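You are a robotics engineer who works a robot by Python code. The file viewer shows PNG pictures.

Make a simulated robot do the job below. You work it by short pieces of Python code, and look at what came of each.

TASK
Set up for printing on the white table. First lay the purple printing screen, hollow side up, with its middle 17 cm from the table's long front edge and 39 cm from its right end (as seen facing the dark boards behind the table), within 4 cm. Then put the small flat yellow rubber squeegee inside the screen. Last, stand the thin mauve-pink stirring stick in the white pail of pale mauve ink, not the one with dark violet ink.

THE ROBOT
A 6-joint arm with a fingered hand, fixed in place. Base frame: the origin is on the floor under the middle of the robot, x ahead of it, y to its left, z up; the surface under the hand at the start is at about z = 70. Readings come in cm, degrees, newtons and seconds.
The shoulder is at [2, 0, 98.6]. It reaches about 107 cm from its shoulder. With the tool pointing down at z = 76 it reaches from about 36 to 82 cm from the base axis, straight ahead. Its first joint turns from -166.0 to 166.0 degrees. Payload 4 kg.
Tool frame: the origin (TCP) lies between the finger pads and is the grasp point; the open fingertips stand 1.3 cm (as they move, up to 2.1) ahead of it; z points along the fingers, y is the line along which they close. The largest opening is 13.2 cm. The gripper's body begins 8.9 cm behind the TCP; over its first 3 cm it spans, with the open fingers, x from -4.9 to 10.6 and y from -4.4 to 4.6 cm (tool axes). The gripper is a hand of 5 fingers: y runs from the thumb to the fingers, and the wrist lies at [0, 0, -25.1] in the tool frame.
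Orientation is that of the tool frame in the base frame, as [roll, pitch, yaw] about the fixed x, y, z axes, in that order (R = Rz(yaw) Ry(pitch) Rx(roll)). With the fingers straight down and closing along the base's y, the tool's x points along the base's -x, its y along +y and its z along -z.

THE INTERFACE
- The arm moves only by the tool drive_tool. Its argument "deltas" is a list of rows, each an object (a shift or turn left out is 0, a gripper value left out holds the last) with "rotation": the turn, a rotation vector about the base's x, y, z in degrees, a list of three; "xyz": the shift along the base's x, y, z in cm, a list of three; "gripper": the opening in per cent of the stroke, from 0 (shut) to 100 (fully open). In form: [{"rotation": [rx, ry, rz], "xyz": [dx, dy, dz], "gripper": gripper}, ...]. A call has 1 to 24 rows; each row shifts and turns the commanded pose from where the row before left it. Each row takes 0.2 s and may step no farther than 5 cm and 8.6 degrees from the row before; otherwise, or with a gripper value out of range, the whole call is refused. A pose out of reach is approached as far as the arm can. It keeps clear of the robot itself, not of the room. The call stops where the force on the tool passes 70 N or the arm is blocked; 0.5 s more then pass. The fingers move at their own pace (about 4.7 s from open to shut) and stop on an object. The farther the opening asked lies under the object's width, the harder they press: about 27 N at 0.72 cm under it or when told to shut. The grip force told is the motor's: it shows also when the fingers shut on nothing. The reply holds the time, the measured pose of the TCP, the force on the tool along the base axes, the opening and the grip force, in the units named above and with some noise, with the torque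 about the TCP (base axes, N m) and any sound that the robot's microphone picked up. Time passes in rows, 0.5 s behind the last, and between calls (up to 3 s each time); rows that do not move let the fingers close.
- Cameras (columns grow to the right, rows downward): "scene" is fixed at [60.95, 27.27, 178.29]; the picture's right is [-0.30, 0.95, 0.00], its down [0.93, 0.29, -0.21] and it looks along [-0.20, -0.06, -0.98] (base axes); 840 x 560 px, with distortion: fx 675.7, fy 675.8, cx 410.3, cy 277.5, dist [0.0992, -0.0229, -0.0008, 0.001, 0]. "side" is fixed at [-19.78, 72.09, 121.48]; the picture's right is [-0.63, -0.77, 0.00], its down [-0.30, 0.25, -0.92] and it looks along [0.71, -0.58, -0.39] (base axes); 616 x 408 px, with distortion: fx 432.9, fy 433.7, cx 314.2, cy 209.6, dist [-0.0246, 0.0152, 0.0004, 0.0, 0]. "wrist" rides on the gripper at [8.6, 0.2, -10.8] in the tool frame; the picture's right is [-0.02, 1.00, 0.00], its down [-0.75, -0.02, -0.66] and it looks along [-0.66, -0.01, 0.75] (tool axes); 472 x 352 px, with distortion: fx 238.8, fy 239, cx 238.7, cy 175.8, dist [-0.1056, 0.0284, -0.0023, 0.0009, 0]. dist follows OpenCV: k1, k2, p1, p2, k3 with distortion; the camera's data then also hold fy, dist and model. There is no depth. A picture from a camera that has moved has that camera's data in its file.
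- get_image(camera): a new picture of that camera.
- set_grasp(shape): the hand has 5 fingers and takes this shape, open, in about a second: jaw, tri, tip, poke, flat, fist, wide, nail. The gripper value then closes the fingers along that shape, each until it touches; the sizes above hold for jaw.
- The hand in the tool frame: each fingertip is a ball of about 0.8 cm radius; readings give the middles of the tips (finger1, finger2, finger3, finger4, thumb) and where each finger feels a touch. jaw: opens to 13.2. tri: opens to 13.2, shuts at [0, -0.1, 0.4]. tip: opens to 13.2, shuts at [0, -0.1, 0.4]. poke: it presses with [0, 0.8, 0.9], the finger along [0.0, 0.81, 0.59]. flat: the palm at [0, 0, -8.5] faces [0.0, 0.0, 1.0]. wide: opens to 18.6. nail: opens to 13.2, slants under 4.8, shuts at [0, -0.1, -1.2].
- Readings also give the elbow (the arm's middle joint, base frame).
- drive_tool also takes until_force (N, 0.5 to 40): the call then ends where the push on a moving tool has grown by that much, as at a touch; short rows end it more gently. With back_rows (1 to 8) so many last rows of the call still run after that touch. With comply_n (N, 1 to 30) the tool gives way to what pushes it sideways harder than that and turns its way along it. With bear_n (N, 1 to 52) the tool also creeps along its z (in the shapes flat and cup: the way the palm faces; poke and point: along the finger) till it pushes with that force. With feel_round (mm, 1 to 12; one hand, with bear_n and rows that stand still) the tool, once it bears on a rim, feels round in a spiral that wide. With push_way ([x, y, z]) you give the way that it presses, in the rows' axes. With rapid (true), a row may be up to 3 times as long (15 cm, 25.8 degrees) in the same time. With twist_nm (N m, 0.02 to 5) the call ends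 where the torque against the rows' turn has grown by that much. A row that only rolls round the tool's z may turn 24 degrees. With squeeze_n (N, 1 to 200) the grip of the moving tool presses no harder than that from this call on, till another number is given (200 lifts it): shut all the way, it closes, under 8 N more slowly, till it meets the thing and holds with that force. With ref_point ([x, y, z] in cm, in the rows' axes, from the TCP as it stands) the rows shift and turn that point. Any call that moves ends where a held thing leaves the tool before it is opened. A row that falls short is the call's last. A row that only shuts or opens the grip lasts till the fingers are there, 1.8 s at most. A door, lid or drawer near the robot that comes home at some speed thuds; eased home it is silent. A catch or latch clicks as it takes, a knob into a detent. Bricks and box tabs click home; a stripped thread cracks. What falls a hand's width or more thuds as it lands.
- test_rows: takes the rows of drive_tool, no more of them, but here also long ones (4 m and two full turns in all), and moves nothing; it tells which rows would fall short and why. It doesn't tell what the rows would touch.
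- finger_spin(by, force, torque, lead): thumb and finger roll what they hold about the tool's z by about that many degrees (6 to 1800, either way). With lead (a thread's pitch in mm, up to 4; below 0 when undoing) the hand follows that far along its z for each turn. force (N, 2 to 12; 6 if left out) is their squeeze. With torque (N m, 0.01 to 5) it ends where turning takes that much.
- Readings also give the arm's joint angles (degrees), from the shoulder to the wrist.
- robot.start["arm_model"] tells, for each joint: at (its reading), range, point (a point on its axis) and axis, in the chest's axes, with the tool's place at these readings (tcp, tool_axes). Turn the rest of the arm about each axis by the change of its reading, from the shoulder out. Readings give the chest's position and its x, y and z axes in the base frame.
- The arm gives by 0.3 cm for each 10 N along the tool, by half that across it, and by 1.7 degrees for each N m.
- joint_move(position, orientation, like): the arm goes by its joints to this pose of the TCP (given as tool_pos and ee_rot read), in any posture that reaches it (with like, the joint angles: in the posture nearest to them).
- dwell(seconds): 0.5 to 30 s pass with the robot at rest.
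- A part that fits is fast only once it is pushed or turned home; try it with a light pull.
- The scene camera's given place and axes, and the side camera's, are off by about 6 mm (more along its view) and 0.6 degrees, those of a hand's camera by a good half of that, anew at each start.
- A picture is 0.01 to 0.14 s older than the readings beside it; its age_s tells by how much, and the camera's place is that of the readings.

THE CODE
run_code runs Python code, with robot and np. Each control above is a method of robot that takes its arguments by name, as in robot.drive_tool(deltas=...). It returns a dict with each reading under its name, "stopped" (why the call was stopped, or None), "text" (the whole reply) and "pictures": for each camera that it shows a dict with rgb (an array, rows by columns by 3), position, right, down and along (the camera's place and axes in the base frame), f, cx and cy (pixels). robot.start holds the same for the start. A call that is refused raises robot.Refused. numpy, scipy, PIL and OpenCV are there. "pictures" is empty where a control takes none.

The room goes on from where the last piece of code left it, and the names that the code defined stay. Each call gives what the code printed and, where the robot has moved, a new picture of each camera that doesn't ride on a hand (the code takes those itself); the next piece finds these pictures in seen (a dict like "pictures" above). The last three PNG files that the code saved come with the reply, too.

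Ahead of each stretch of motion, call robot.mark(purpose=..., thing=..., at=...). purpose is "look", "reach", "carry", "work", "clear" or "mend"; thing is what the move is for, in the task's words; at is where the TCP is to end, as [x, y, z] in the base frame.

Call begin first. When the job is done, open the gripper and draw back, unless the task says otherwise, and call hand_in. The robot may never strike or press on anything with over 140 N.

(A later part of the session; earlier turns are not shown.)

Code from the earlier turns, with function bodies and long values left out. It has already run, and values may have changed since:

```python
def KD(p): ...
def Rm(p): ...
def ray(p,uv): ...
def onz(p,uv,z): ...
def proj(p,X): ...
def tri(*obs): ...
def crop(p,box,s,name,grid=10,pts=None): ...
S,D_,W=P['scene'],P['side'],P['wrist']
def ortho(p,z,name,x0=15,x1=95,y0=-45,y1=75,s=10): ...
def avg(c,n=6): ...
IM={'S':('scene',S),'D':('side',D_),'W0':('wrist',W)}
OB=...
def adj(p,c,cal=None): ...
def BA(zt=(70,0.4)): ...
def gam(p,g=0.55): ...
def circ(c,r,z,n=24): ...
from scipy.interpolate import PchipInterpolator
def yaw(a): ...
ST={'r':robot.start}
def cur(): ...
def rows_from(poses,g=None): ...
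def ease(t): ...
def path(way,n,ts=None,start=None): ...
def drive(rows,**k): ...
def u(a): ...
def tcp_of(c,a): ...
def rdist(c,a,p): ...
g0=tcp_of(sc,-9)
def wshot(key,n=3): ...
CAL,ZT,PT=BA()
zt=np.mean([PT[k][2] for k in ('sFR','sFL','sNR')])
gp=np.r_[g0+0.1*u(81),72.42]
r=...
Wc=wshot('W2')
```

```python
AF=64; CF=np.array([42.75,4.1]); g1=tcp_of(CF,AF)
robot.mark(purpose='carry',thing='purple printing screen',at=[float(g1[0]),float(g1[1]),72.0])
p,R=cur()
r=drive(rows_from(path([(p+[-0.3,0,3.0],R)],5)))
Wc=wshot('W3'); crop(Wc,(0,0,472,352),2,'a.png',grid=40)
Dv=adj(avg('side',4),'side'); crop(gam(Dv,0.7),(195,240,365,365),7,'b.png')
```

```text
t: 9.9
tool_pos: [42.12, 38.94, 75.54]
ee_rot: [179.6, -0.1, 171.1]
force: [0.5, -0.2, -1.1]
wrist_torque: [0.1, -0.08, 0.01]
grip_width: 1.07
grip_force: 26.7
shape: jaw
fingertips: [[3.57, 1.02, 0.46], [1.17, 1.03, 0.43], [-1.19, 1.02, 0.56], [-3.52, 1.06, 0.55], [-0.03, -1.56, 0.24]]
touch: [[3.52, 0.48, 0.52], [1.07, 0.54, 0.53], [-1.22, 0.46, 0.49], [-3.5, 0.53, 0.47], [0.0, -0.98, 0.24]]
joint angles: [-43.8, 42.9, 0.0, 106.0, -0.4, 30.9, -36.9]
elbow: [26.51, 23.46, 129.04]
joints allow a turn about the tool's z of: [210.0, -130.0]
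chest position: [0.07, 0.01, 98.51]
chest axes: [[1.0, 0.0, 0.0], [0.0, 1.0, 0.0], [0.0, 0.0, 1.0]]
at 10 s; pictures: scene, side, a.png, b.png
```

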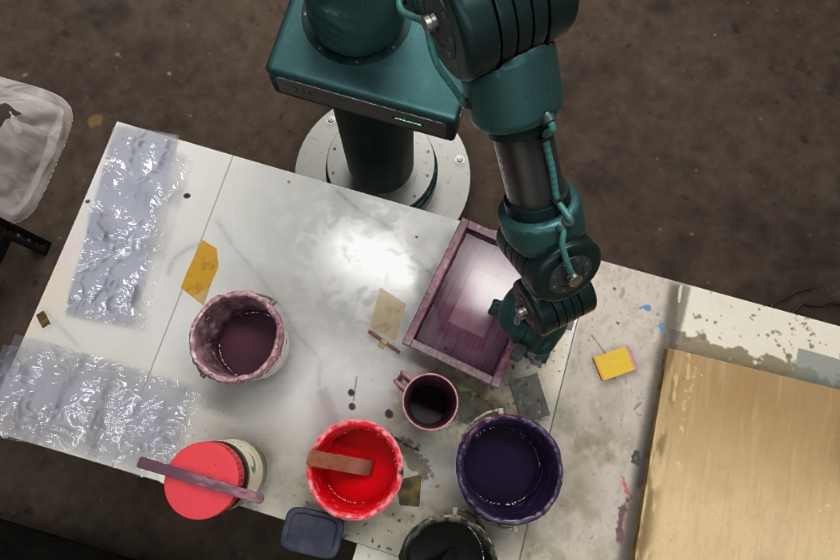

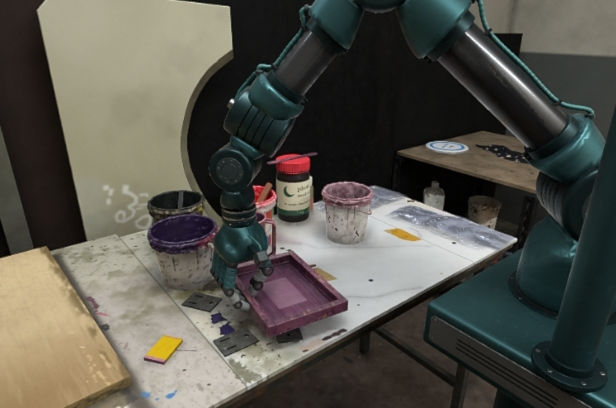

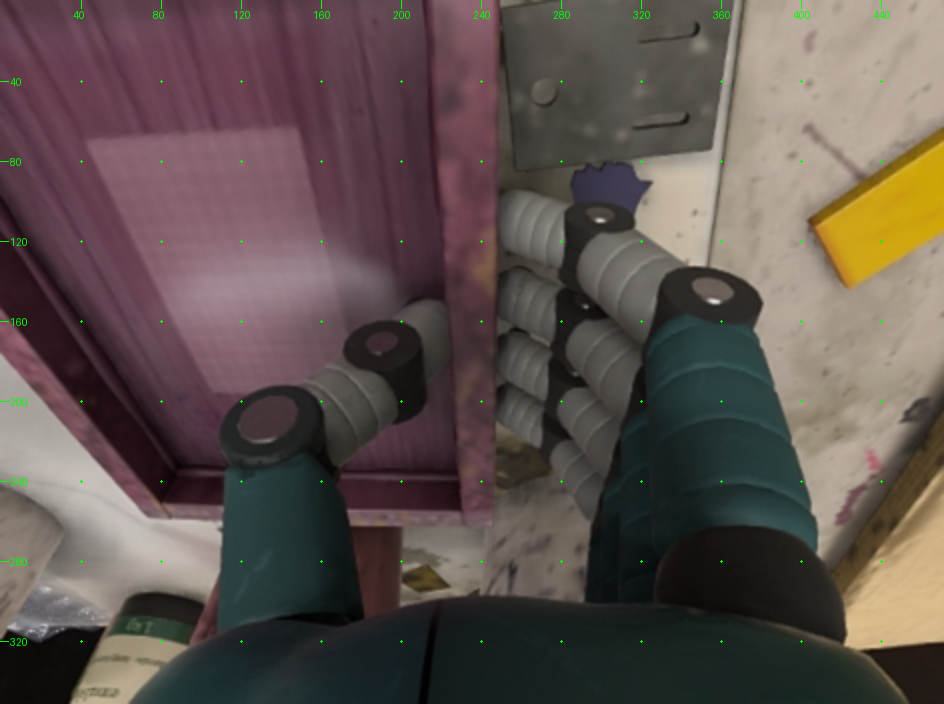

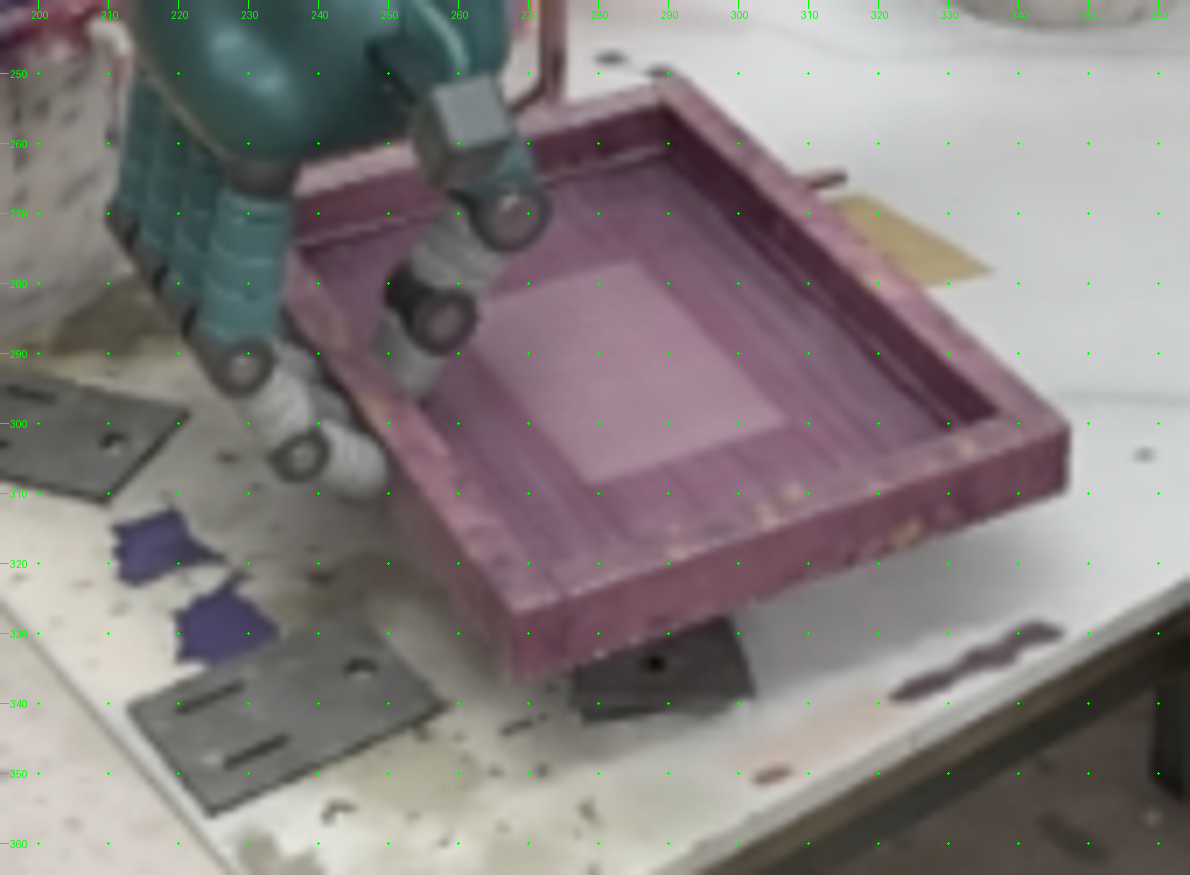

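```python
def tcp_of(c,a): return np.array(c[:2])+7.45*u(a+90)+0.87*u(a)
p,R=cur(); a0=-8.9; c0=p[:2]-7.45*u(a0+90)-0.87*u(a0)
ts=[0,.33,.66,1]
f=PchipInterpolator(ts,np.array([[*c0,p[2],a0],[39.2,22,75.5,20],[39.8,12,75.0,49],[*CF,72.8,AF]]))
uu=np.linspace(0,1,21); uu=.75*ease(uu)+.25*uu
poses=[(p,R)]
print('mug',tri((adj(S,'scene'),(430,401)),(adj(D_,'side'),(247.5,217.5))), 'handle',onz(adj(S,'scene'),(397,374),81))
for t in uu[1:]:
    v=f(t); T=np.r_[tcp_of(v,v[3]),v[2]]; poses.append((T,yaw(v[3])))
    print(v,'r',round(np.hypot(*T[:2]),1),'mug',round(rdist(v,v[3],(57.3,28.6))-3.8,1),'handle',round(rdist(v,v[3],(55,23.3))-1,1),'pail',round(rdist(v,v[3],(56.45,-.2))-5.5,1))
rows=rows_from(poses); print(robot.test_rows(deltas=rows)['text'])
```

```text
mug (array([57.41, 28.61, 82.83]), [0.04, 0.04]) handle [55.04 23.06 81.  ]
[40.02 31.22 75.54 -7.4 ] r 56.9 mug 2.6 handle 3.8 pail 17.5
[39.9  30.45 75.54 -5.11] r 56.1 mug 2.6 handle 3.6 pail 17.1
[39.75 29.43 75.54 -2.05] r 55.0 mug 2.7 handle 3.4 pail 16.6
[39.58 28.17 75.53  1.74] r 53.7 mug 2.9 handle 3.2 pail 16.0
[39.43 26.68 75.53  6.18] r 52.2 mug 3.1 handle 3.1 pail 15.3
[39.29 24.99 75.52 11.2 ] r 50.5 mug 3.5 handle 3.0 pail 14.6
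[39.21 23.13 75.51 16.69] r 48.7 mug 4.0 handle 3.1 pail 13.8
[39.21 21.12 75.49 22.62] r 46.7 mug 4.7 handle 3.4 pail 12.9
[39.27 18.94 75.43 29.28] r 44.6 mug 5.6 handle 3.8 pail 11.7
[39.39 16.7  75.33 36.17] r 42.6 mug 6.6 handle 4.5 pail 10.3
[39.55 14.51 75.2  42.57] r 40.7 mug 7.8 handle 5.3 pail 8.8
[39.74 12.51 75.05 47.81] r 39.3 mug 8.9 handle 6.2 pail 7.5
[39.99 10.76 74.85 51.75] r 38.2 mug 9.9 handle 7.1 pail 6.3
[40.39  9.19 74.55 55.15] r 37.5 mug 10.7 handle 7.9 pail 5.1
[40.86  7.82 74.19 57.96] r 37.2 mug 11.5 handle 8.6 pail 4.0
[41.36  6.66 73.83 60.16] r 37.0 mug 12.1 handle 9.2 pail 3.1
[41.83  5.71 73.48 61.78] r 37.1 mug 12.6 handle 9.7 pail 2.2
[42.23  4.97 73.18 62.89] r 37.1 mug 13.0 handle 10.1 pail 1.6
[42.54  4.44 72.95 63.6 ] r 37.2 mug 13.4 handle 10.4 pail 1.1
[42.75  4.1  72.8  64.  ] r 37.3 mug 13.5 handle 10.6 pail 0.7
every row is in reach
fingertips at the last pose, as now bent (base frame): [[34.0, 5.5, 72.2], [35.0, 7.5, 72.2], [36.1, 9.7, 72.2], [37.1, 11.7, 72.2], [37.9, 7.5, 72.5]]
at 10 s; pictures: scene, side
```

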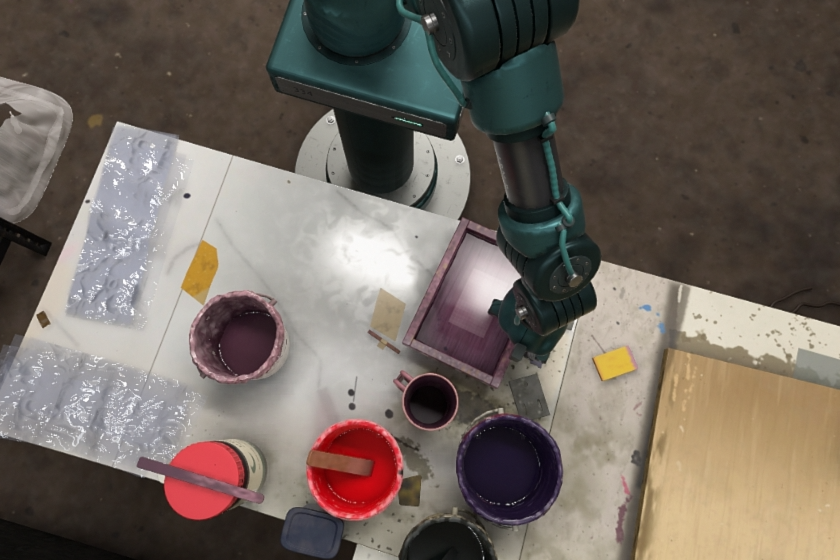

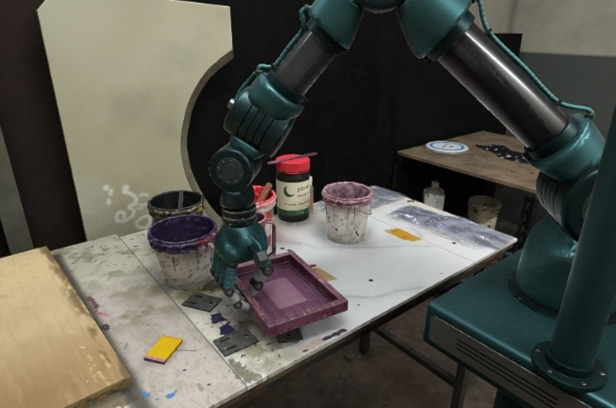

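```python
CF=np.array([42.55,4.15]); g1=tcp_of(CF,AF)
f=PchipInterpolator(ts,np.array([[*c0,p[2],a0],[39.2,22,75.5,20],[39.8,12,75.0,49],[*CF,72.8,AF]]))
poses=[(p,R)]+[(np.r_[tcp_of(f(t),f(t)[3]),f(t)[2]],yaw(f(t)[3])) for t in uu[1:]]
robot.mark(purpose='carry',thing='purple printing screen',at=[float(g1[0]),float(g1[1]),71.7])
r=drive(rows_from(poses))
Wc=wshot('W4'); crop(Wc,(0,0,472,352),2,'a.png',grid=40)
Dv=adj(avg('side',4),'side'); crop(gam(Dv,0.8),(290,180,460,310),7,'b.png')
```

```text
t: 14.4
tool_pos: [36.29, 8.2, 72.63]
ee_rot: [-179.9, -0.4, -116.3]
force: [0.3, -0.1, -1.1]
wrist_torque: [0.07, 0.06, 0.03]
grip_width: 1.07
grip_force: 26.9
shape: jaw
fingertips: [[3.57, 1.02, 0.46], [1.17, 1.03, 0.43], [-1.19, 1.02, 0.56], [-3.52, 1.06, 0.55], [-0.03, -1.56, 0.24]]
touch: [[3.53, 0.44, 0.52], [1.24, 0.48, 0.41], [-1.15, 0.52, 0.55], [-3.51, 0.47, 0.56], [0.02, -0.87, 0.23]]
joint angles: [-13.8, 35.4, 0.0, 142.0, 0.3, 2.8, -140.0]
elbow: [30.68, 7.09, 133.57]
joints allow a turn about the tool's z of: [310.0, -30.0]
chest position: [0.07, 0.01, 98.51]
chest axes: [[1.0, 0.0, 0.0], [0.0, 1.0, 0.0], [0.0, 0.0, 1.0]]
at 14 s; pictures: scene, side, a.png, b.png
```

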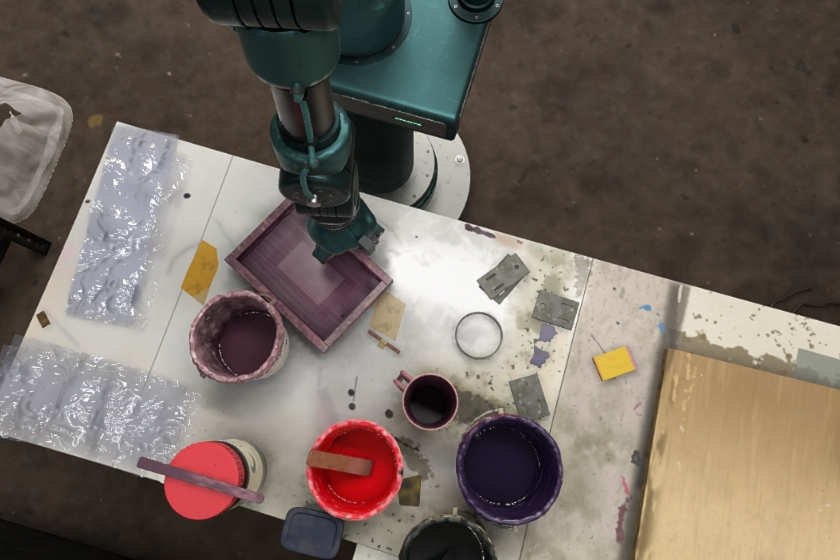

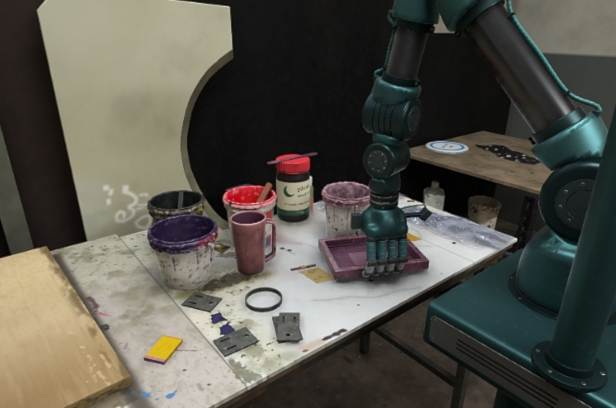

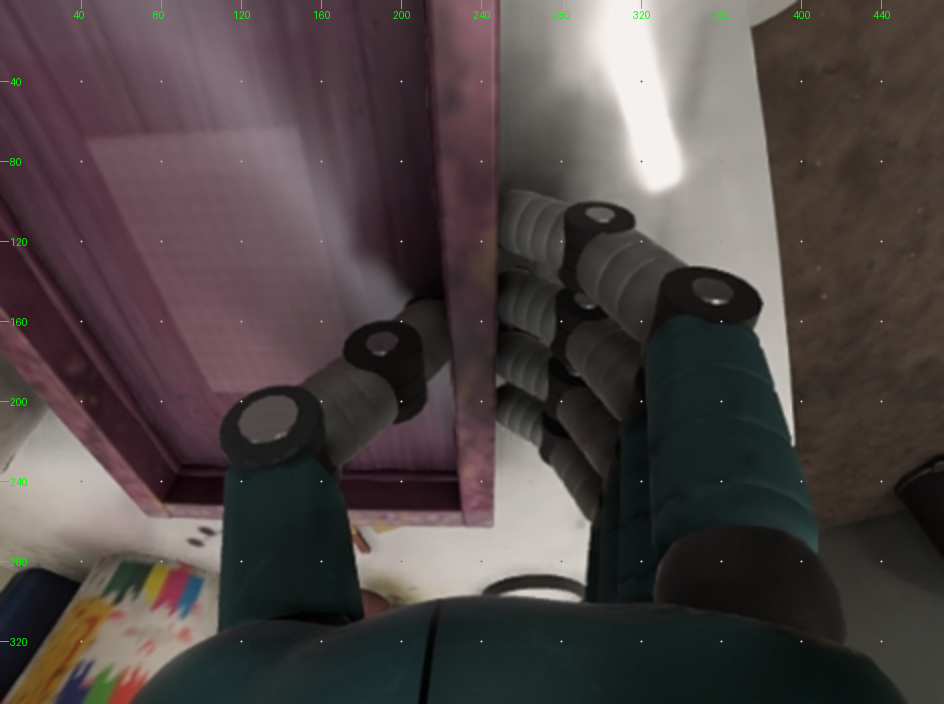

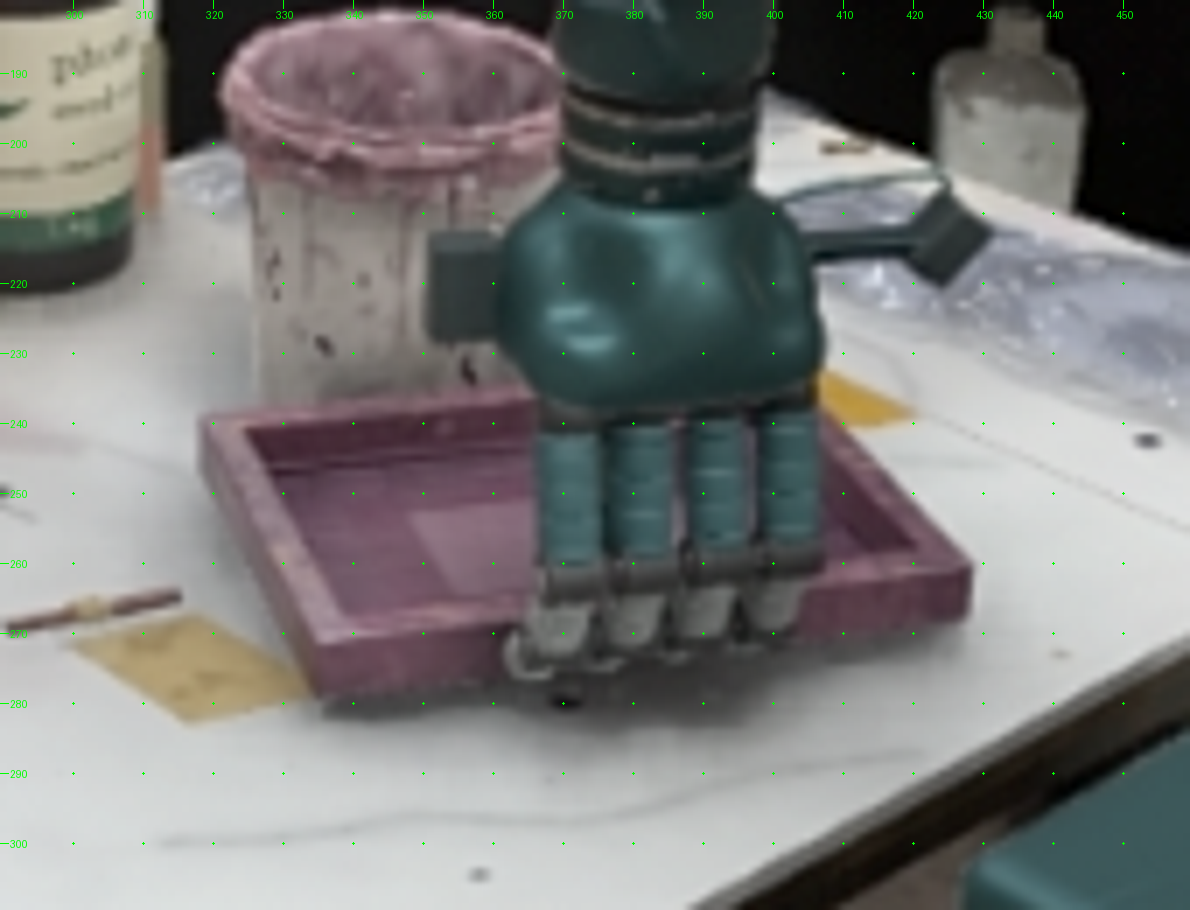

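```python
r=drive([{'xyz':[0,0,-d]} for d in (.3,.25,.2,.15,.12,.12,.1)],until_force=3)
```

```text
t: 16.5
tool_pos: [36.34, 8.27, 71.56]
ee_rot: [-179.8, -0.4, -116.3]
force: [0.3, -0.2, 0.5]
wrist_torque: [0.06, 0.04, -0.01]
grip_width: 1.06
grip_force: 27.3
shape: jaw
fingertips: [[3.57, 1.02, 0.46], [1.17, 1.03, 0.43], [-1.19, 1.02, 0.56], [-3.52, 1.06, 0.55], [-0.03, -1.56, 0.24]]
touch: [[3.47, 0.54, 0.48], [1.2, 0.48, 0.49], [-1.2, 0.5, 0.54], [-3.55, 0.54, 0.46], [0.02, -0.91, 0.37]]
joint angles: [-13.8, 37.1, 0.0, 142.0, 0.3, 0.9, -139.9]
elbow: [31.64, 7.15, 132.48]
joints allow a turn about the tool's z of: [310.0, -30.0]
chest position: [0.07, 0.01, 98.51]
chest axes: [[1.0, 0.0, 0.0], [0.0, 1.0, 0.0], [0.0, 0.0, 1.0]]
stopped in row 7: the force on the tool changed by as much as was asked; the commanded pose now lies on the row's line, as far along as the tool got
at 16 s; pictures: scene, side
```

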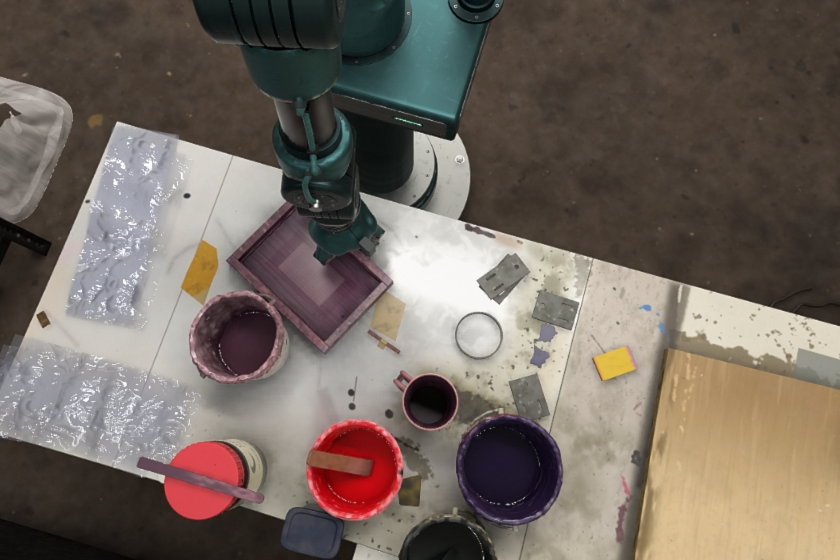

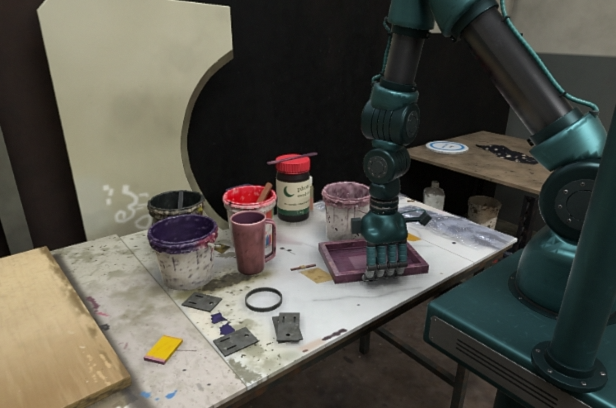

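```python
robot.mark(purpose='clear',thing='purple printing screen',at=[37,11,81])
p,R=cur()
rows=[{'xyz':[0,0,0.04],'gripper':24},{'xyz':[0,0,0.05]},{'xyz':[0,0,0.06]},{'xyz':[0,0,0.05]},{'xyz':[0,0,0.0]}]
p1=p+[0,0,.2]
rows+=rows_from(path([(p1+[0,0,3.5],R),([37,11,81],yaw(58))],7,start=(p1,R)))
r=drive(rows)
q=np.array([PT[k] for k in ('q1','q2','q3','q4')]); qc=q.mean(0); print(qc)
robot.mark(purpose='reach',thing='yellow rubber squeegee',at=[float(qc[0]),float(qc[1]),70.5])
r=robot.set_grasp(shape='nail'); ST['r']=r; print(r['text'])
```

```text
t: 20.4
tool_pos: [37.02, 10.91, 80.94]
ee_rot: [179.8, 0.5, -121.7]
force: [-0.4, -0.4, -0.3]
wrist_torque: [0.01, 0.01, 0.0]
grip_width: 3.32
grip_force: 0.0
shape: jaw
fingertips: [[3.52, 2.23, 0.47], [1.28, 2.27, 0.48], [-1.17, 2.32, 0.53], [-3.54, 2.44, 0.55], [0.0, -2.69, 0.25]]
joint angles: [-17.1, 23.1, 0.0, 138.7, -0.3, 18.1, -131.1]
elbow: [22.52, 6.2, 138.8]
joints allow a turn about the tool's z of: [300.0, -40.0]
chest position: [0.07, 0.01, 98.51]
chest axes: [[1.0, 0.0, 0.0], [0.0, 1.0, 0.0], [0.0, 0.0, 1.0]]
[42.93 54.88 70.77]
t: 21.3
tool_pos: [37.02, 10.9, 80.92]
ee_rot: [179.8, 0.5, -121.7]
force: [0.3, 0.3, -0.6]
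wrist_torque: [-0.01, -0.01, 0.02]
grip_width: 13.23
grip_force: 0.1
shape: nail
fingertips: [[3.53, 9.71, -0.79], [1.28, 7.36, 0.59], [-1.21, 7.21, 0.63], [-3.59, 9.61, -0.67], [-0.01, -7.2, 0.44]]
joint angles: [-17.1, 23.1, 0.0, 138.7, -0.4, 18.0, -131.2]
elbow: [22.52, 6.2, 138.8]
chest position: [0.07, 0.01, 98.51]
chest axes: [[1.0, 0.0, 0.0], [0.0, 1.0, 0.0], [0.0, 0.0, 1.0]]
at 21 s; pictures: scene, side
```

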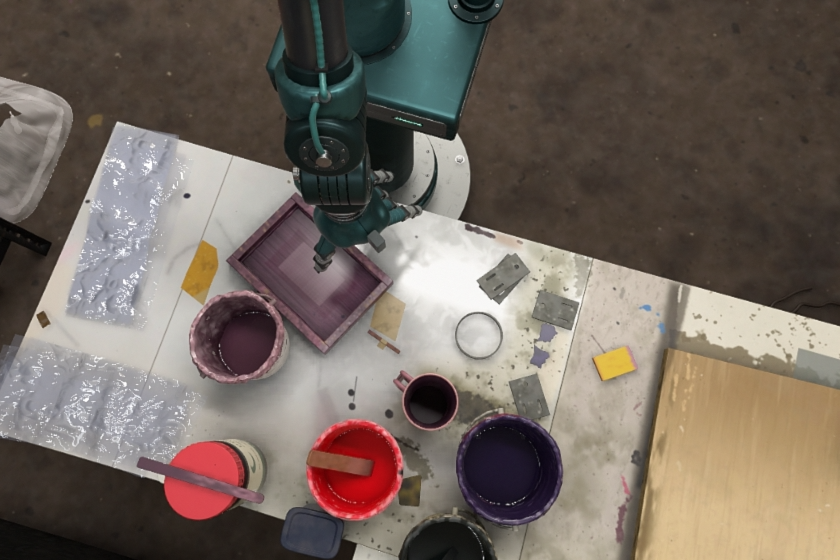

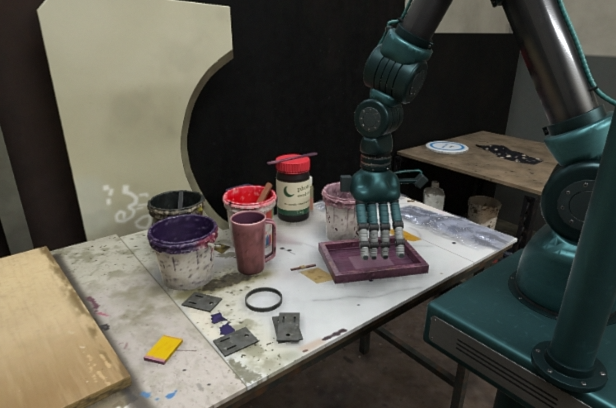

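```python
Sv=adj(avg('scene',4),'scene')
cs=np.array([onz(Sv,uv,72.2) for uv in [(225.5,260),(296,193.5),(393,282),(324,352)]]); print(cs,cs.mean(0))
rows=rows_from(path([([38.5,33,84],yaw(0)),([qc[0],qc[1],76],yaw(-54.4))],22),g=37)
print(max(np.linalg.norm(x['rotation']) for x in rows),max(np.linalg.norm(x['xyz']) for x in rows))
t=robot.test_rows(deltas=rows)['text']; print(t)
if t.startswith('every'):
    r=drive(rows)
    Wc=wshot('W5'); crop(Wc,(0,0,472,352),3,'a.png',grid=20,pts=proj(Wc,q))
```

```text
[[44.86 -8.87 72.2 ]
 [31.02 -1.63 72.2 ]
 [40.72 17.91 72.2 ]
 [54.46 10.78 72.2 ]] [42.76  4.55 72.2 ]
7.295466014119573 2.890875078943539
every row is in reach
fingertips at the last pose, as now bent (base frame): [[48.7, 63.4, 76.9], [48.1, 60.1, 75.5], [49.4, 58.1, 75.5], [52.7, 57.6, 76.8], [37.0, 50.7, 75.6]]
t: 26.2
tool_pos: [42.91, 54.87, 75.97]
ee_rot: [180.0, -0.1, 125.6]
force: [-0.4, 0.5, -0.2]
wrist_torque: [0.03, 0.01, 0.0]
grip_width: 4.88
grip_force: 0.1
shape: nail
fingertips: [[3.46, 10.39, -1.29], [1.15, 3.21, -1.03], [-1.23, 3.24, -0.97], [-3.58, 9.8, -0.91], [0.01, -3.47, -1.24]]
joint angles: [-53.2, 54.0, 0.0, 77.9, -0.2, 48.1, 17.7]
elbow: [25.23, 31.38, 121.96]
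joints allow a turn about the tool's z of: [150.0, -190.0]
chest position: [0.07, 0.01, 98.51]
chest axes: [[1.0, 0.0, 0.0], [0.0, 1.0, 0.0], [0.0, 0.0, 1.0]]
at 26 s; pictures: scene, side, a.png
```

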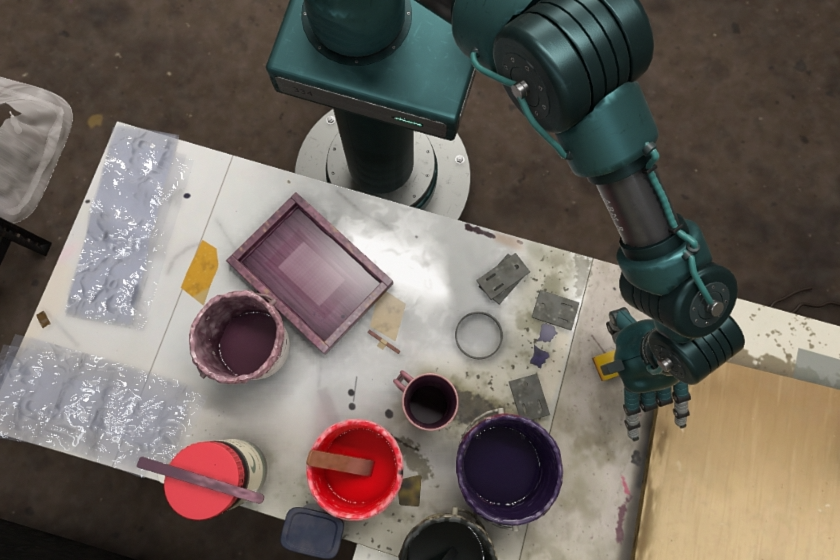

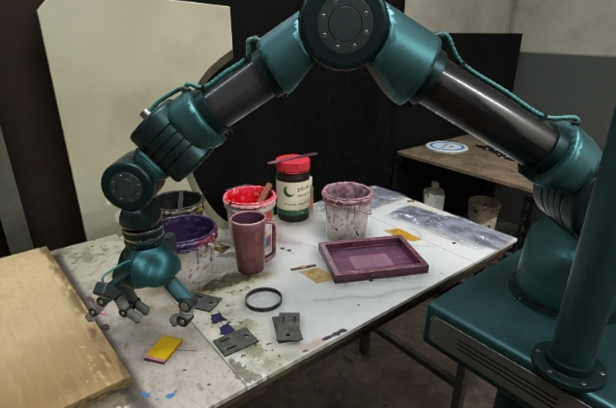

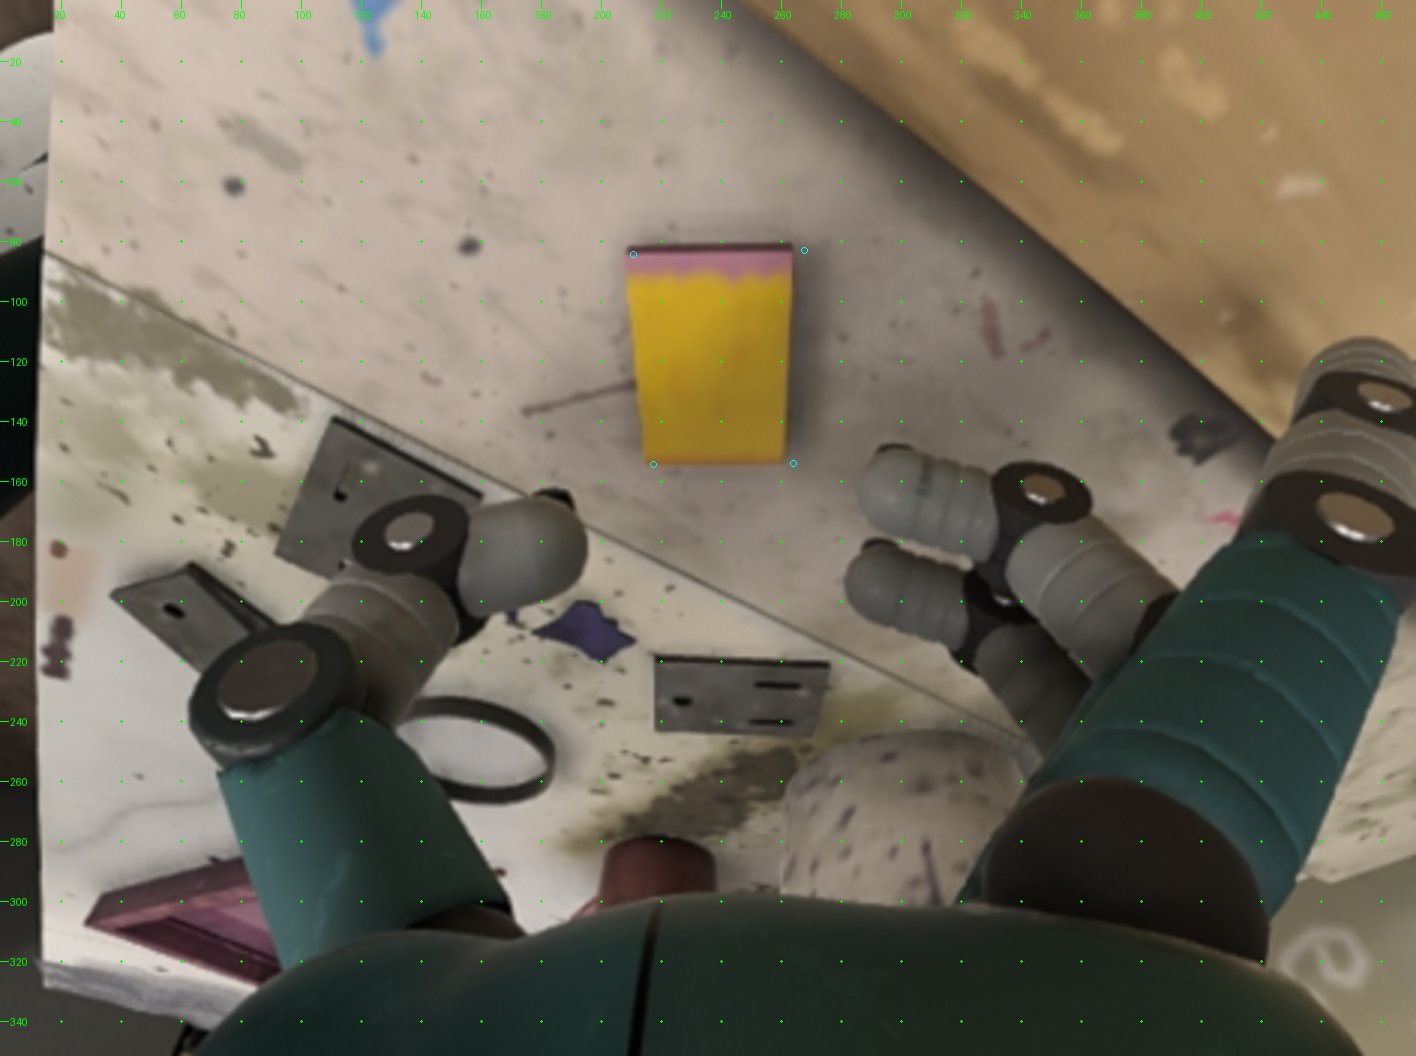

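```python
crop(Wc,(160,70,290,170),8,'a.png')
Dv=adj(avg('side',4),'side'); crop(gam(Dv,0.8),(30,235,215,408),6,'b.png')
crop(adj(S,'scene'),(600,325,720,500),6,'c.png')
```

```text
at 26 s; pictures: a.png, b.png, c.png
```

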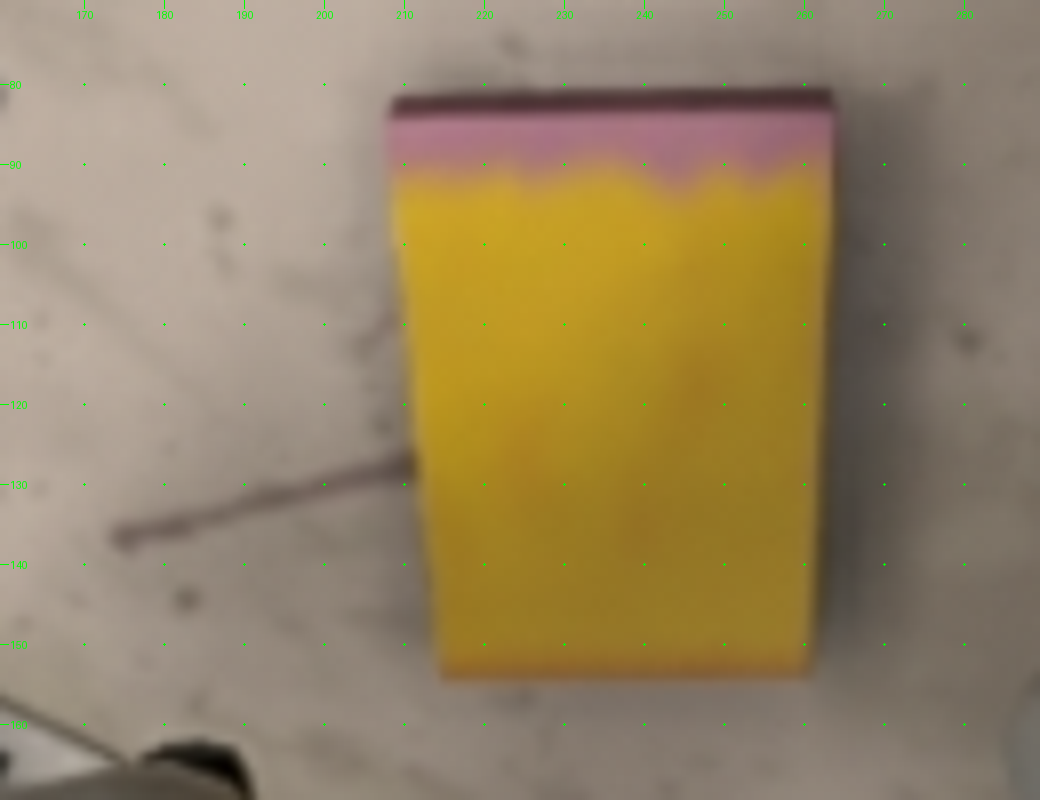

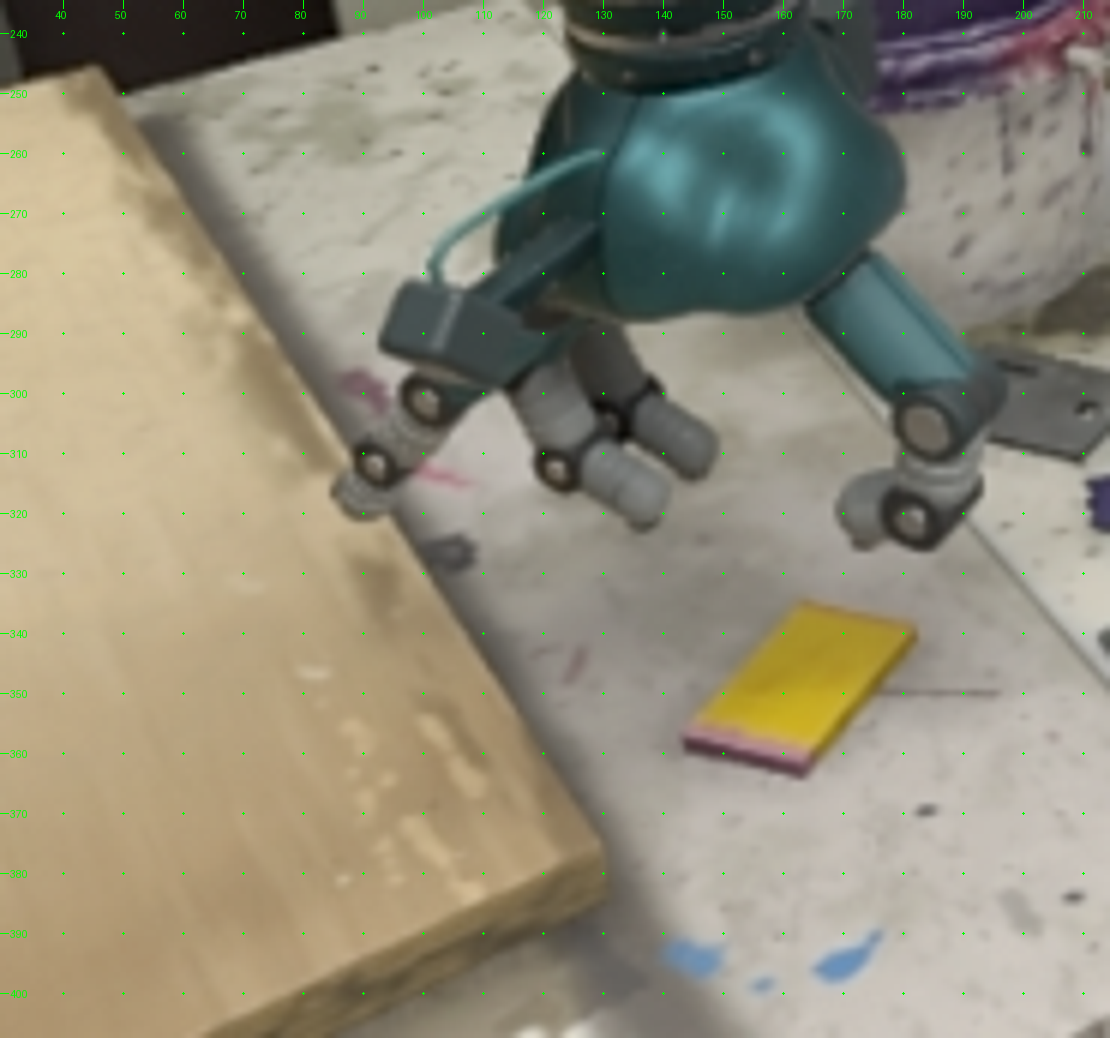

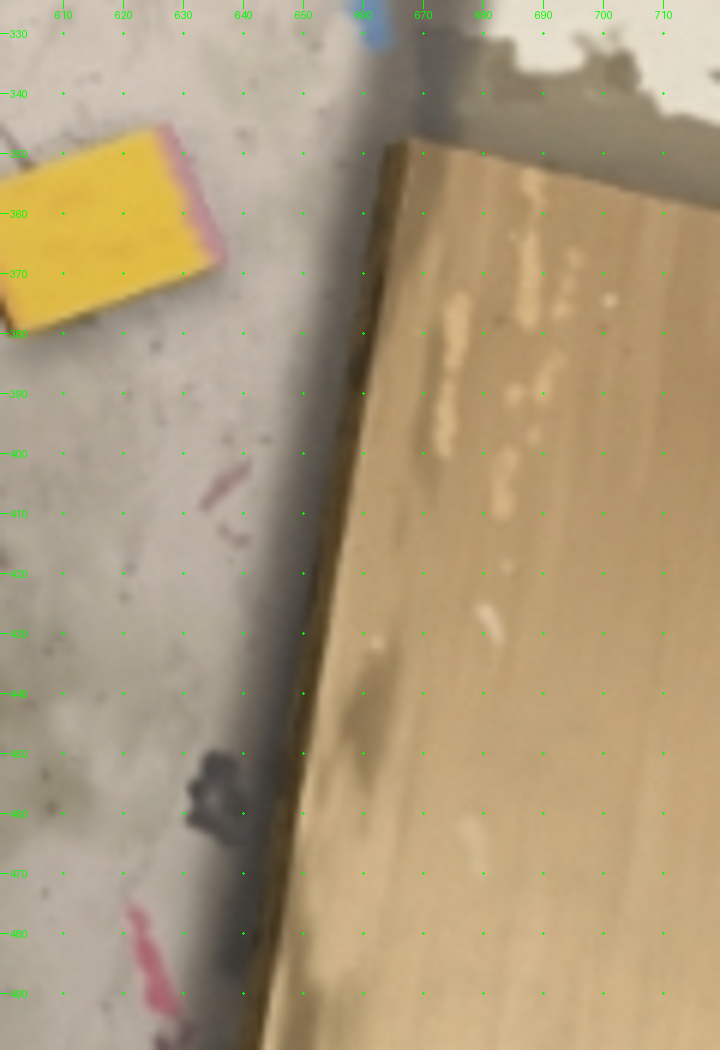

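```python
for n,uv in {'q4':(207.7,84.2),'q3':(264,83),'q2':(260.7,154.3),'q1':(214.4,154.5),'l1':(173.5,137)}.items(): OB[n][1]['W5']=uv
OB['b1']=(0,{'S':(667.8,347.3),'D':(130,375.7)})
OB['b2']=(0,{'S':(681,427.7),'D':(82,346.5),'W5':(433,61.5)})
OB['d8']=(1,{'D':(183.8,369.6),'W5':(156,81.5),'W0':(341.8,4.5)})
CAL,ZT,PT=BA()
for n in ['q1','q2','q3','q4','b1','b2','k1','k2','pail']: print(n,PT[n])
Sa=adj(S,'scene'); zb=PT['b1'][2]
for uv in [(667.8,347.3),(659,400),(651,450),(643.5,500)]: print(onz(Sa,uv,zb))
Wc=adj(IM['W5'][1],'wrist')
print([onz(Wc,OB[k][1]['W5'],70.7) for k in ('q1','q2','q3','q4')])
```

```text
rms 0.48194114100472535 max 1.8742673283325075 ztab 70.11614851866351
[[-0.34 -0.02  0.2   0.13 -0.19 -0.69]
 [-0.17 -0.24  0.31  0.07  0.19  0.36]
 [ 0.03 -0.18 -0.41  0.22 -0.15  0.3 ]]
q1 [42.8  51.45 70.86]
q2 [45.94 53.7  70.9 ]
q3 [42.47 58.49 70.83]
q4 [39.35 56.26 70.89]
b1 [38.19 61.81 71.96]
b2 [49.58 66.01 72.22]
k1 [74.92 -4.86 87.92]
k2 [74.84 11.81 88.2 ]
pail [56.32 -0.01 82.79]
[38.2  61.82 71.96]
[46.47 62.18 71.96]
[54.03 62.51 71.96]
[61.31 62.87 71.96]
[array([42.84, 51.35, 70.7 ]), array([46.02, 53.59, 70.7 ]), array([42.5 , 58.46, 70.7 ]), array([39.37, 56.19, 70.7 ])]
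at 26 s; pictures: none, as the robot has not moved
```

```python
qc=np.array([42.66,54.93]); gq=qc-0.5*u(125.6)+0.2*u(35.6); YQ=-54.4-17
robot.mark(purpose='reach',thing='yellow rubber squeegee',at=[float(gq[0]),float(gq[1]),70.2])
r=drive(rows_from(path([(np.r_[gq,73.6],yaw(YQ+2)),(np.r_[gq,71.6],yaw(YQ))],8)))
Wc=wshot('W6'); crop(Wc,(0,0,472,352),3,'a.png',grid=20,pts=proj(Wc,[PT[k] for k in ('q1','q2','q3','q4')]))
p,R=cur(); print(p+R.apply(r['fingertips']))
```

```text
t: 28.3
tool_pos: [42.96, 54.77, 71.69]
ee_rot: [-179.8, 0.0, 108.4]
force: [0.1, 0.2, -1.2]
wrist_torque: [0.03, 0.0, 0.0]
grip_width: 4.88
grip_force: 0.1
shape: nail
fingertips: [[3.46, 10.39, -1.29], [1.15, 3.21, -1.03], [-1.23, 3.24, -0.97], [-3.5, 9.8, -0.88], [0.01, -3.47, -1.24]]
joint angles: [-53.1, 57.5, 0.0, 78.1, -0.2, 44.5, 34.9]
elbow: [26.53, 32.56, 119.41]
joints allow a turn about the tool's z of: [130.0, -200.0]
chest position: [0.07, 0.01, 98.51]
chest axes: [[1.0, 0.0, 0.0], [0.0, 1.0, 0.0], [0.0, 0.0, 1.0]]
[[51.73 61.33 72.94]
 [45.65 56.88 72.71]
 [46.43 54.63 72.65]
 [53.37 54.54 72.54]
 [39.67 53.69 72.94]]
at 28 s; pictures: scene, side, a.png
```

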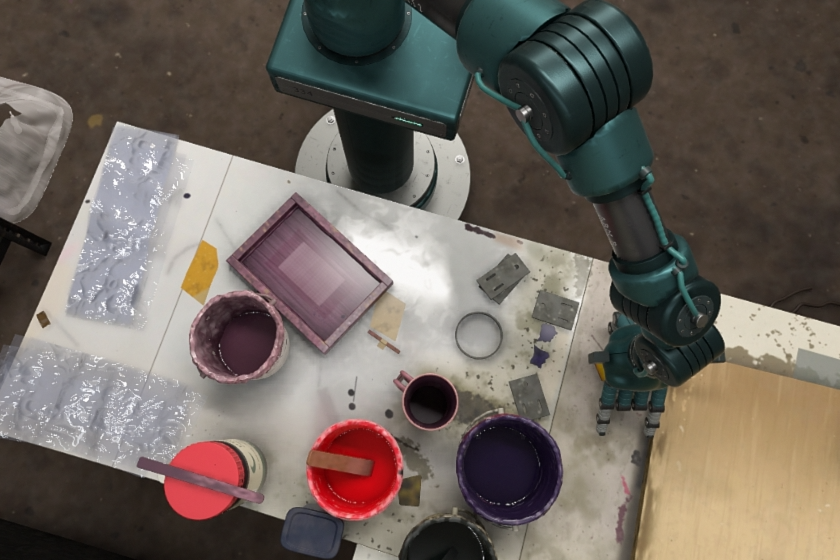

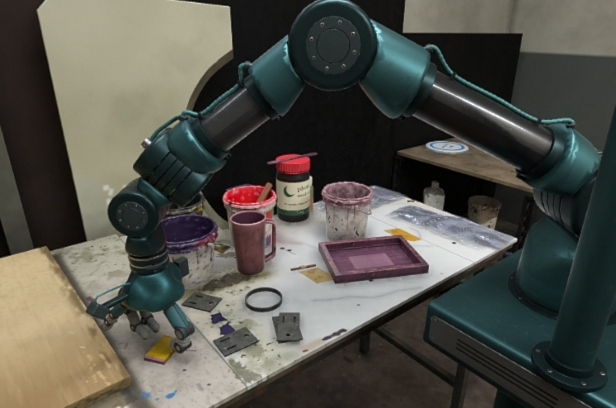

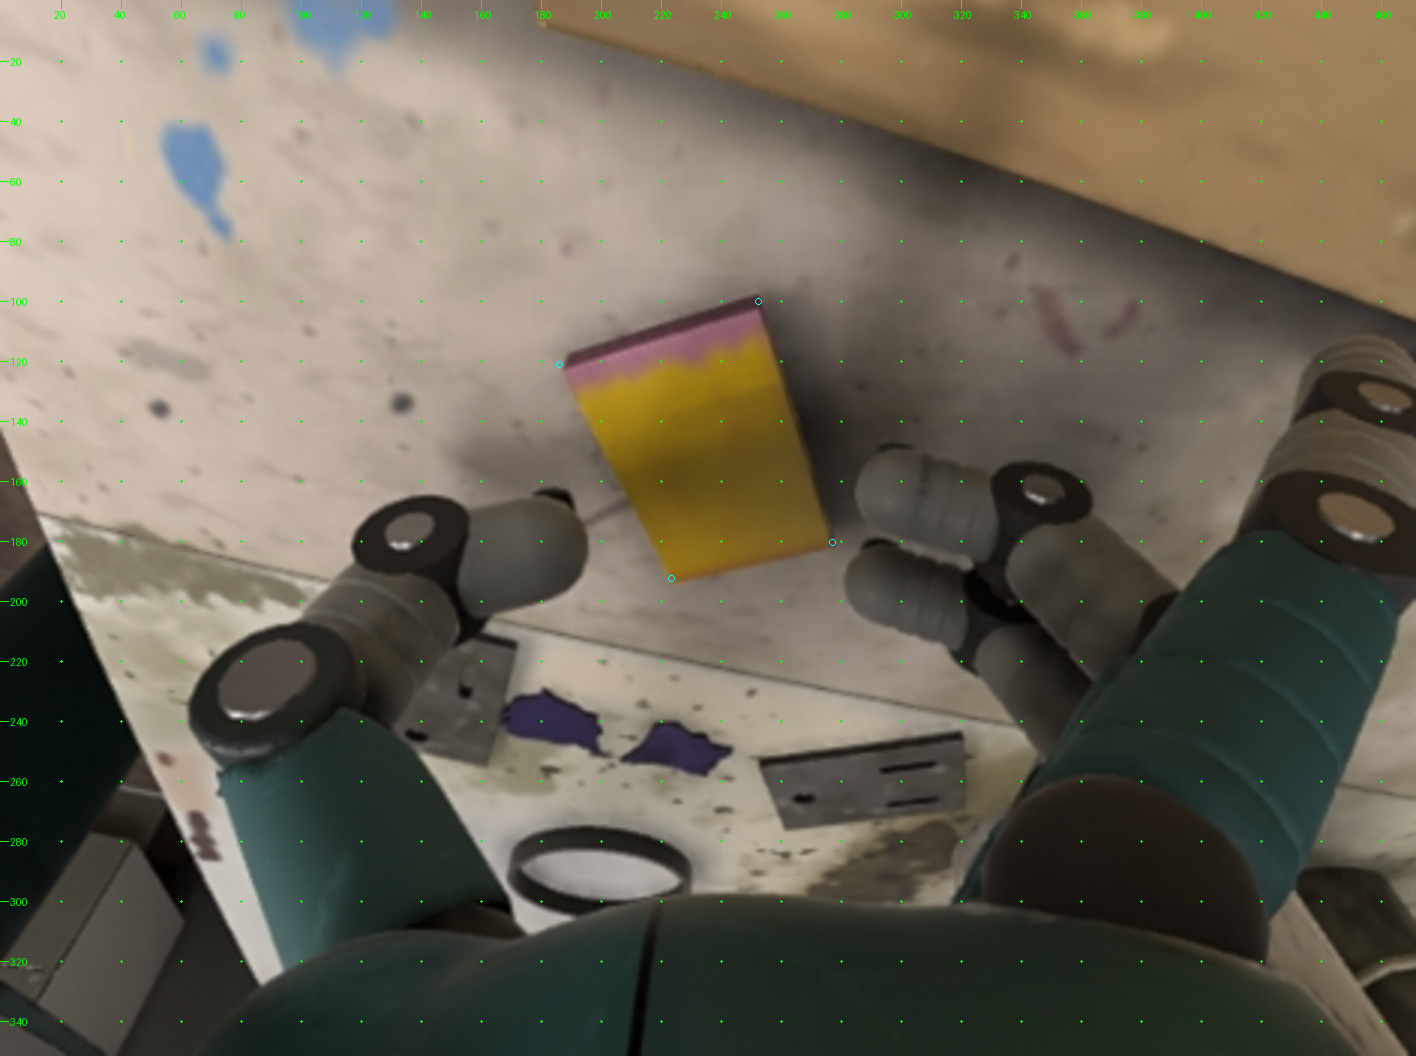

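```python
print([onz(Wc,uv,72) for uv in [(180,8),(400,80),(470,107)]])
r=drive([{'xyz':[.07,-.08,-.5]}]+[{'xyz':[0,0,-d]} for d in (.4,.3,.2,.15,.12,.12,.1)],until_force=3)
Wc=wshot('W7'); crop(Wc,(0,0,472,352),2,'a.png',grid=40,pts=proj(Wc,[PT[k] for k in ('q1','q2','q3','q4')]))
```

```text
[array([38.37, 61.69, 72.  ]), array([48.38, 62.07, 72.  ]), array([52.9 , 62.22, 72.  ])]
t: 30.4
tool_pos: [43.15, 54.64, 69.95]
ee_rot: [-179.8, -0.1, 108.4]
force: [0.0, -0.5, 0.6]
wrist_torque: [0.0, -0.01, 0.0]
grip_width: 4.88
grip_force: 0.1
shape: nail
fingertips: [[3.46, 10.39, -1.29], [1.15, 3.21, -1.03], [-1.23, 3.24, -0.97], [-3.52, 10.18, -1.15], [0.01, -3.47, -1.24]]
joint angles: [-53.0, 59.2, 0.0, 77.8, -0.2, 43.1, 34.7]
elbow: [26.77, 32.9, 118.34]
joints allow a turn about the tool's z of: [130.0, -200.0]
chest position: [0.07, 0.01, 98.51]
chest axes: [[1.0, 0.0, 0.0], [0.0, 1.0, 0.0], [0.0, 0.0, 1.0]]
at 30 s; pictures: scene, side, a.png
```

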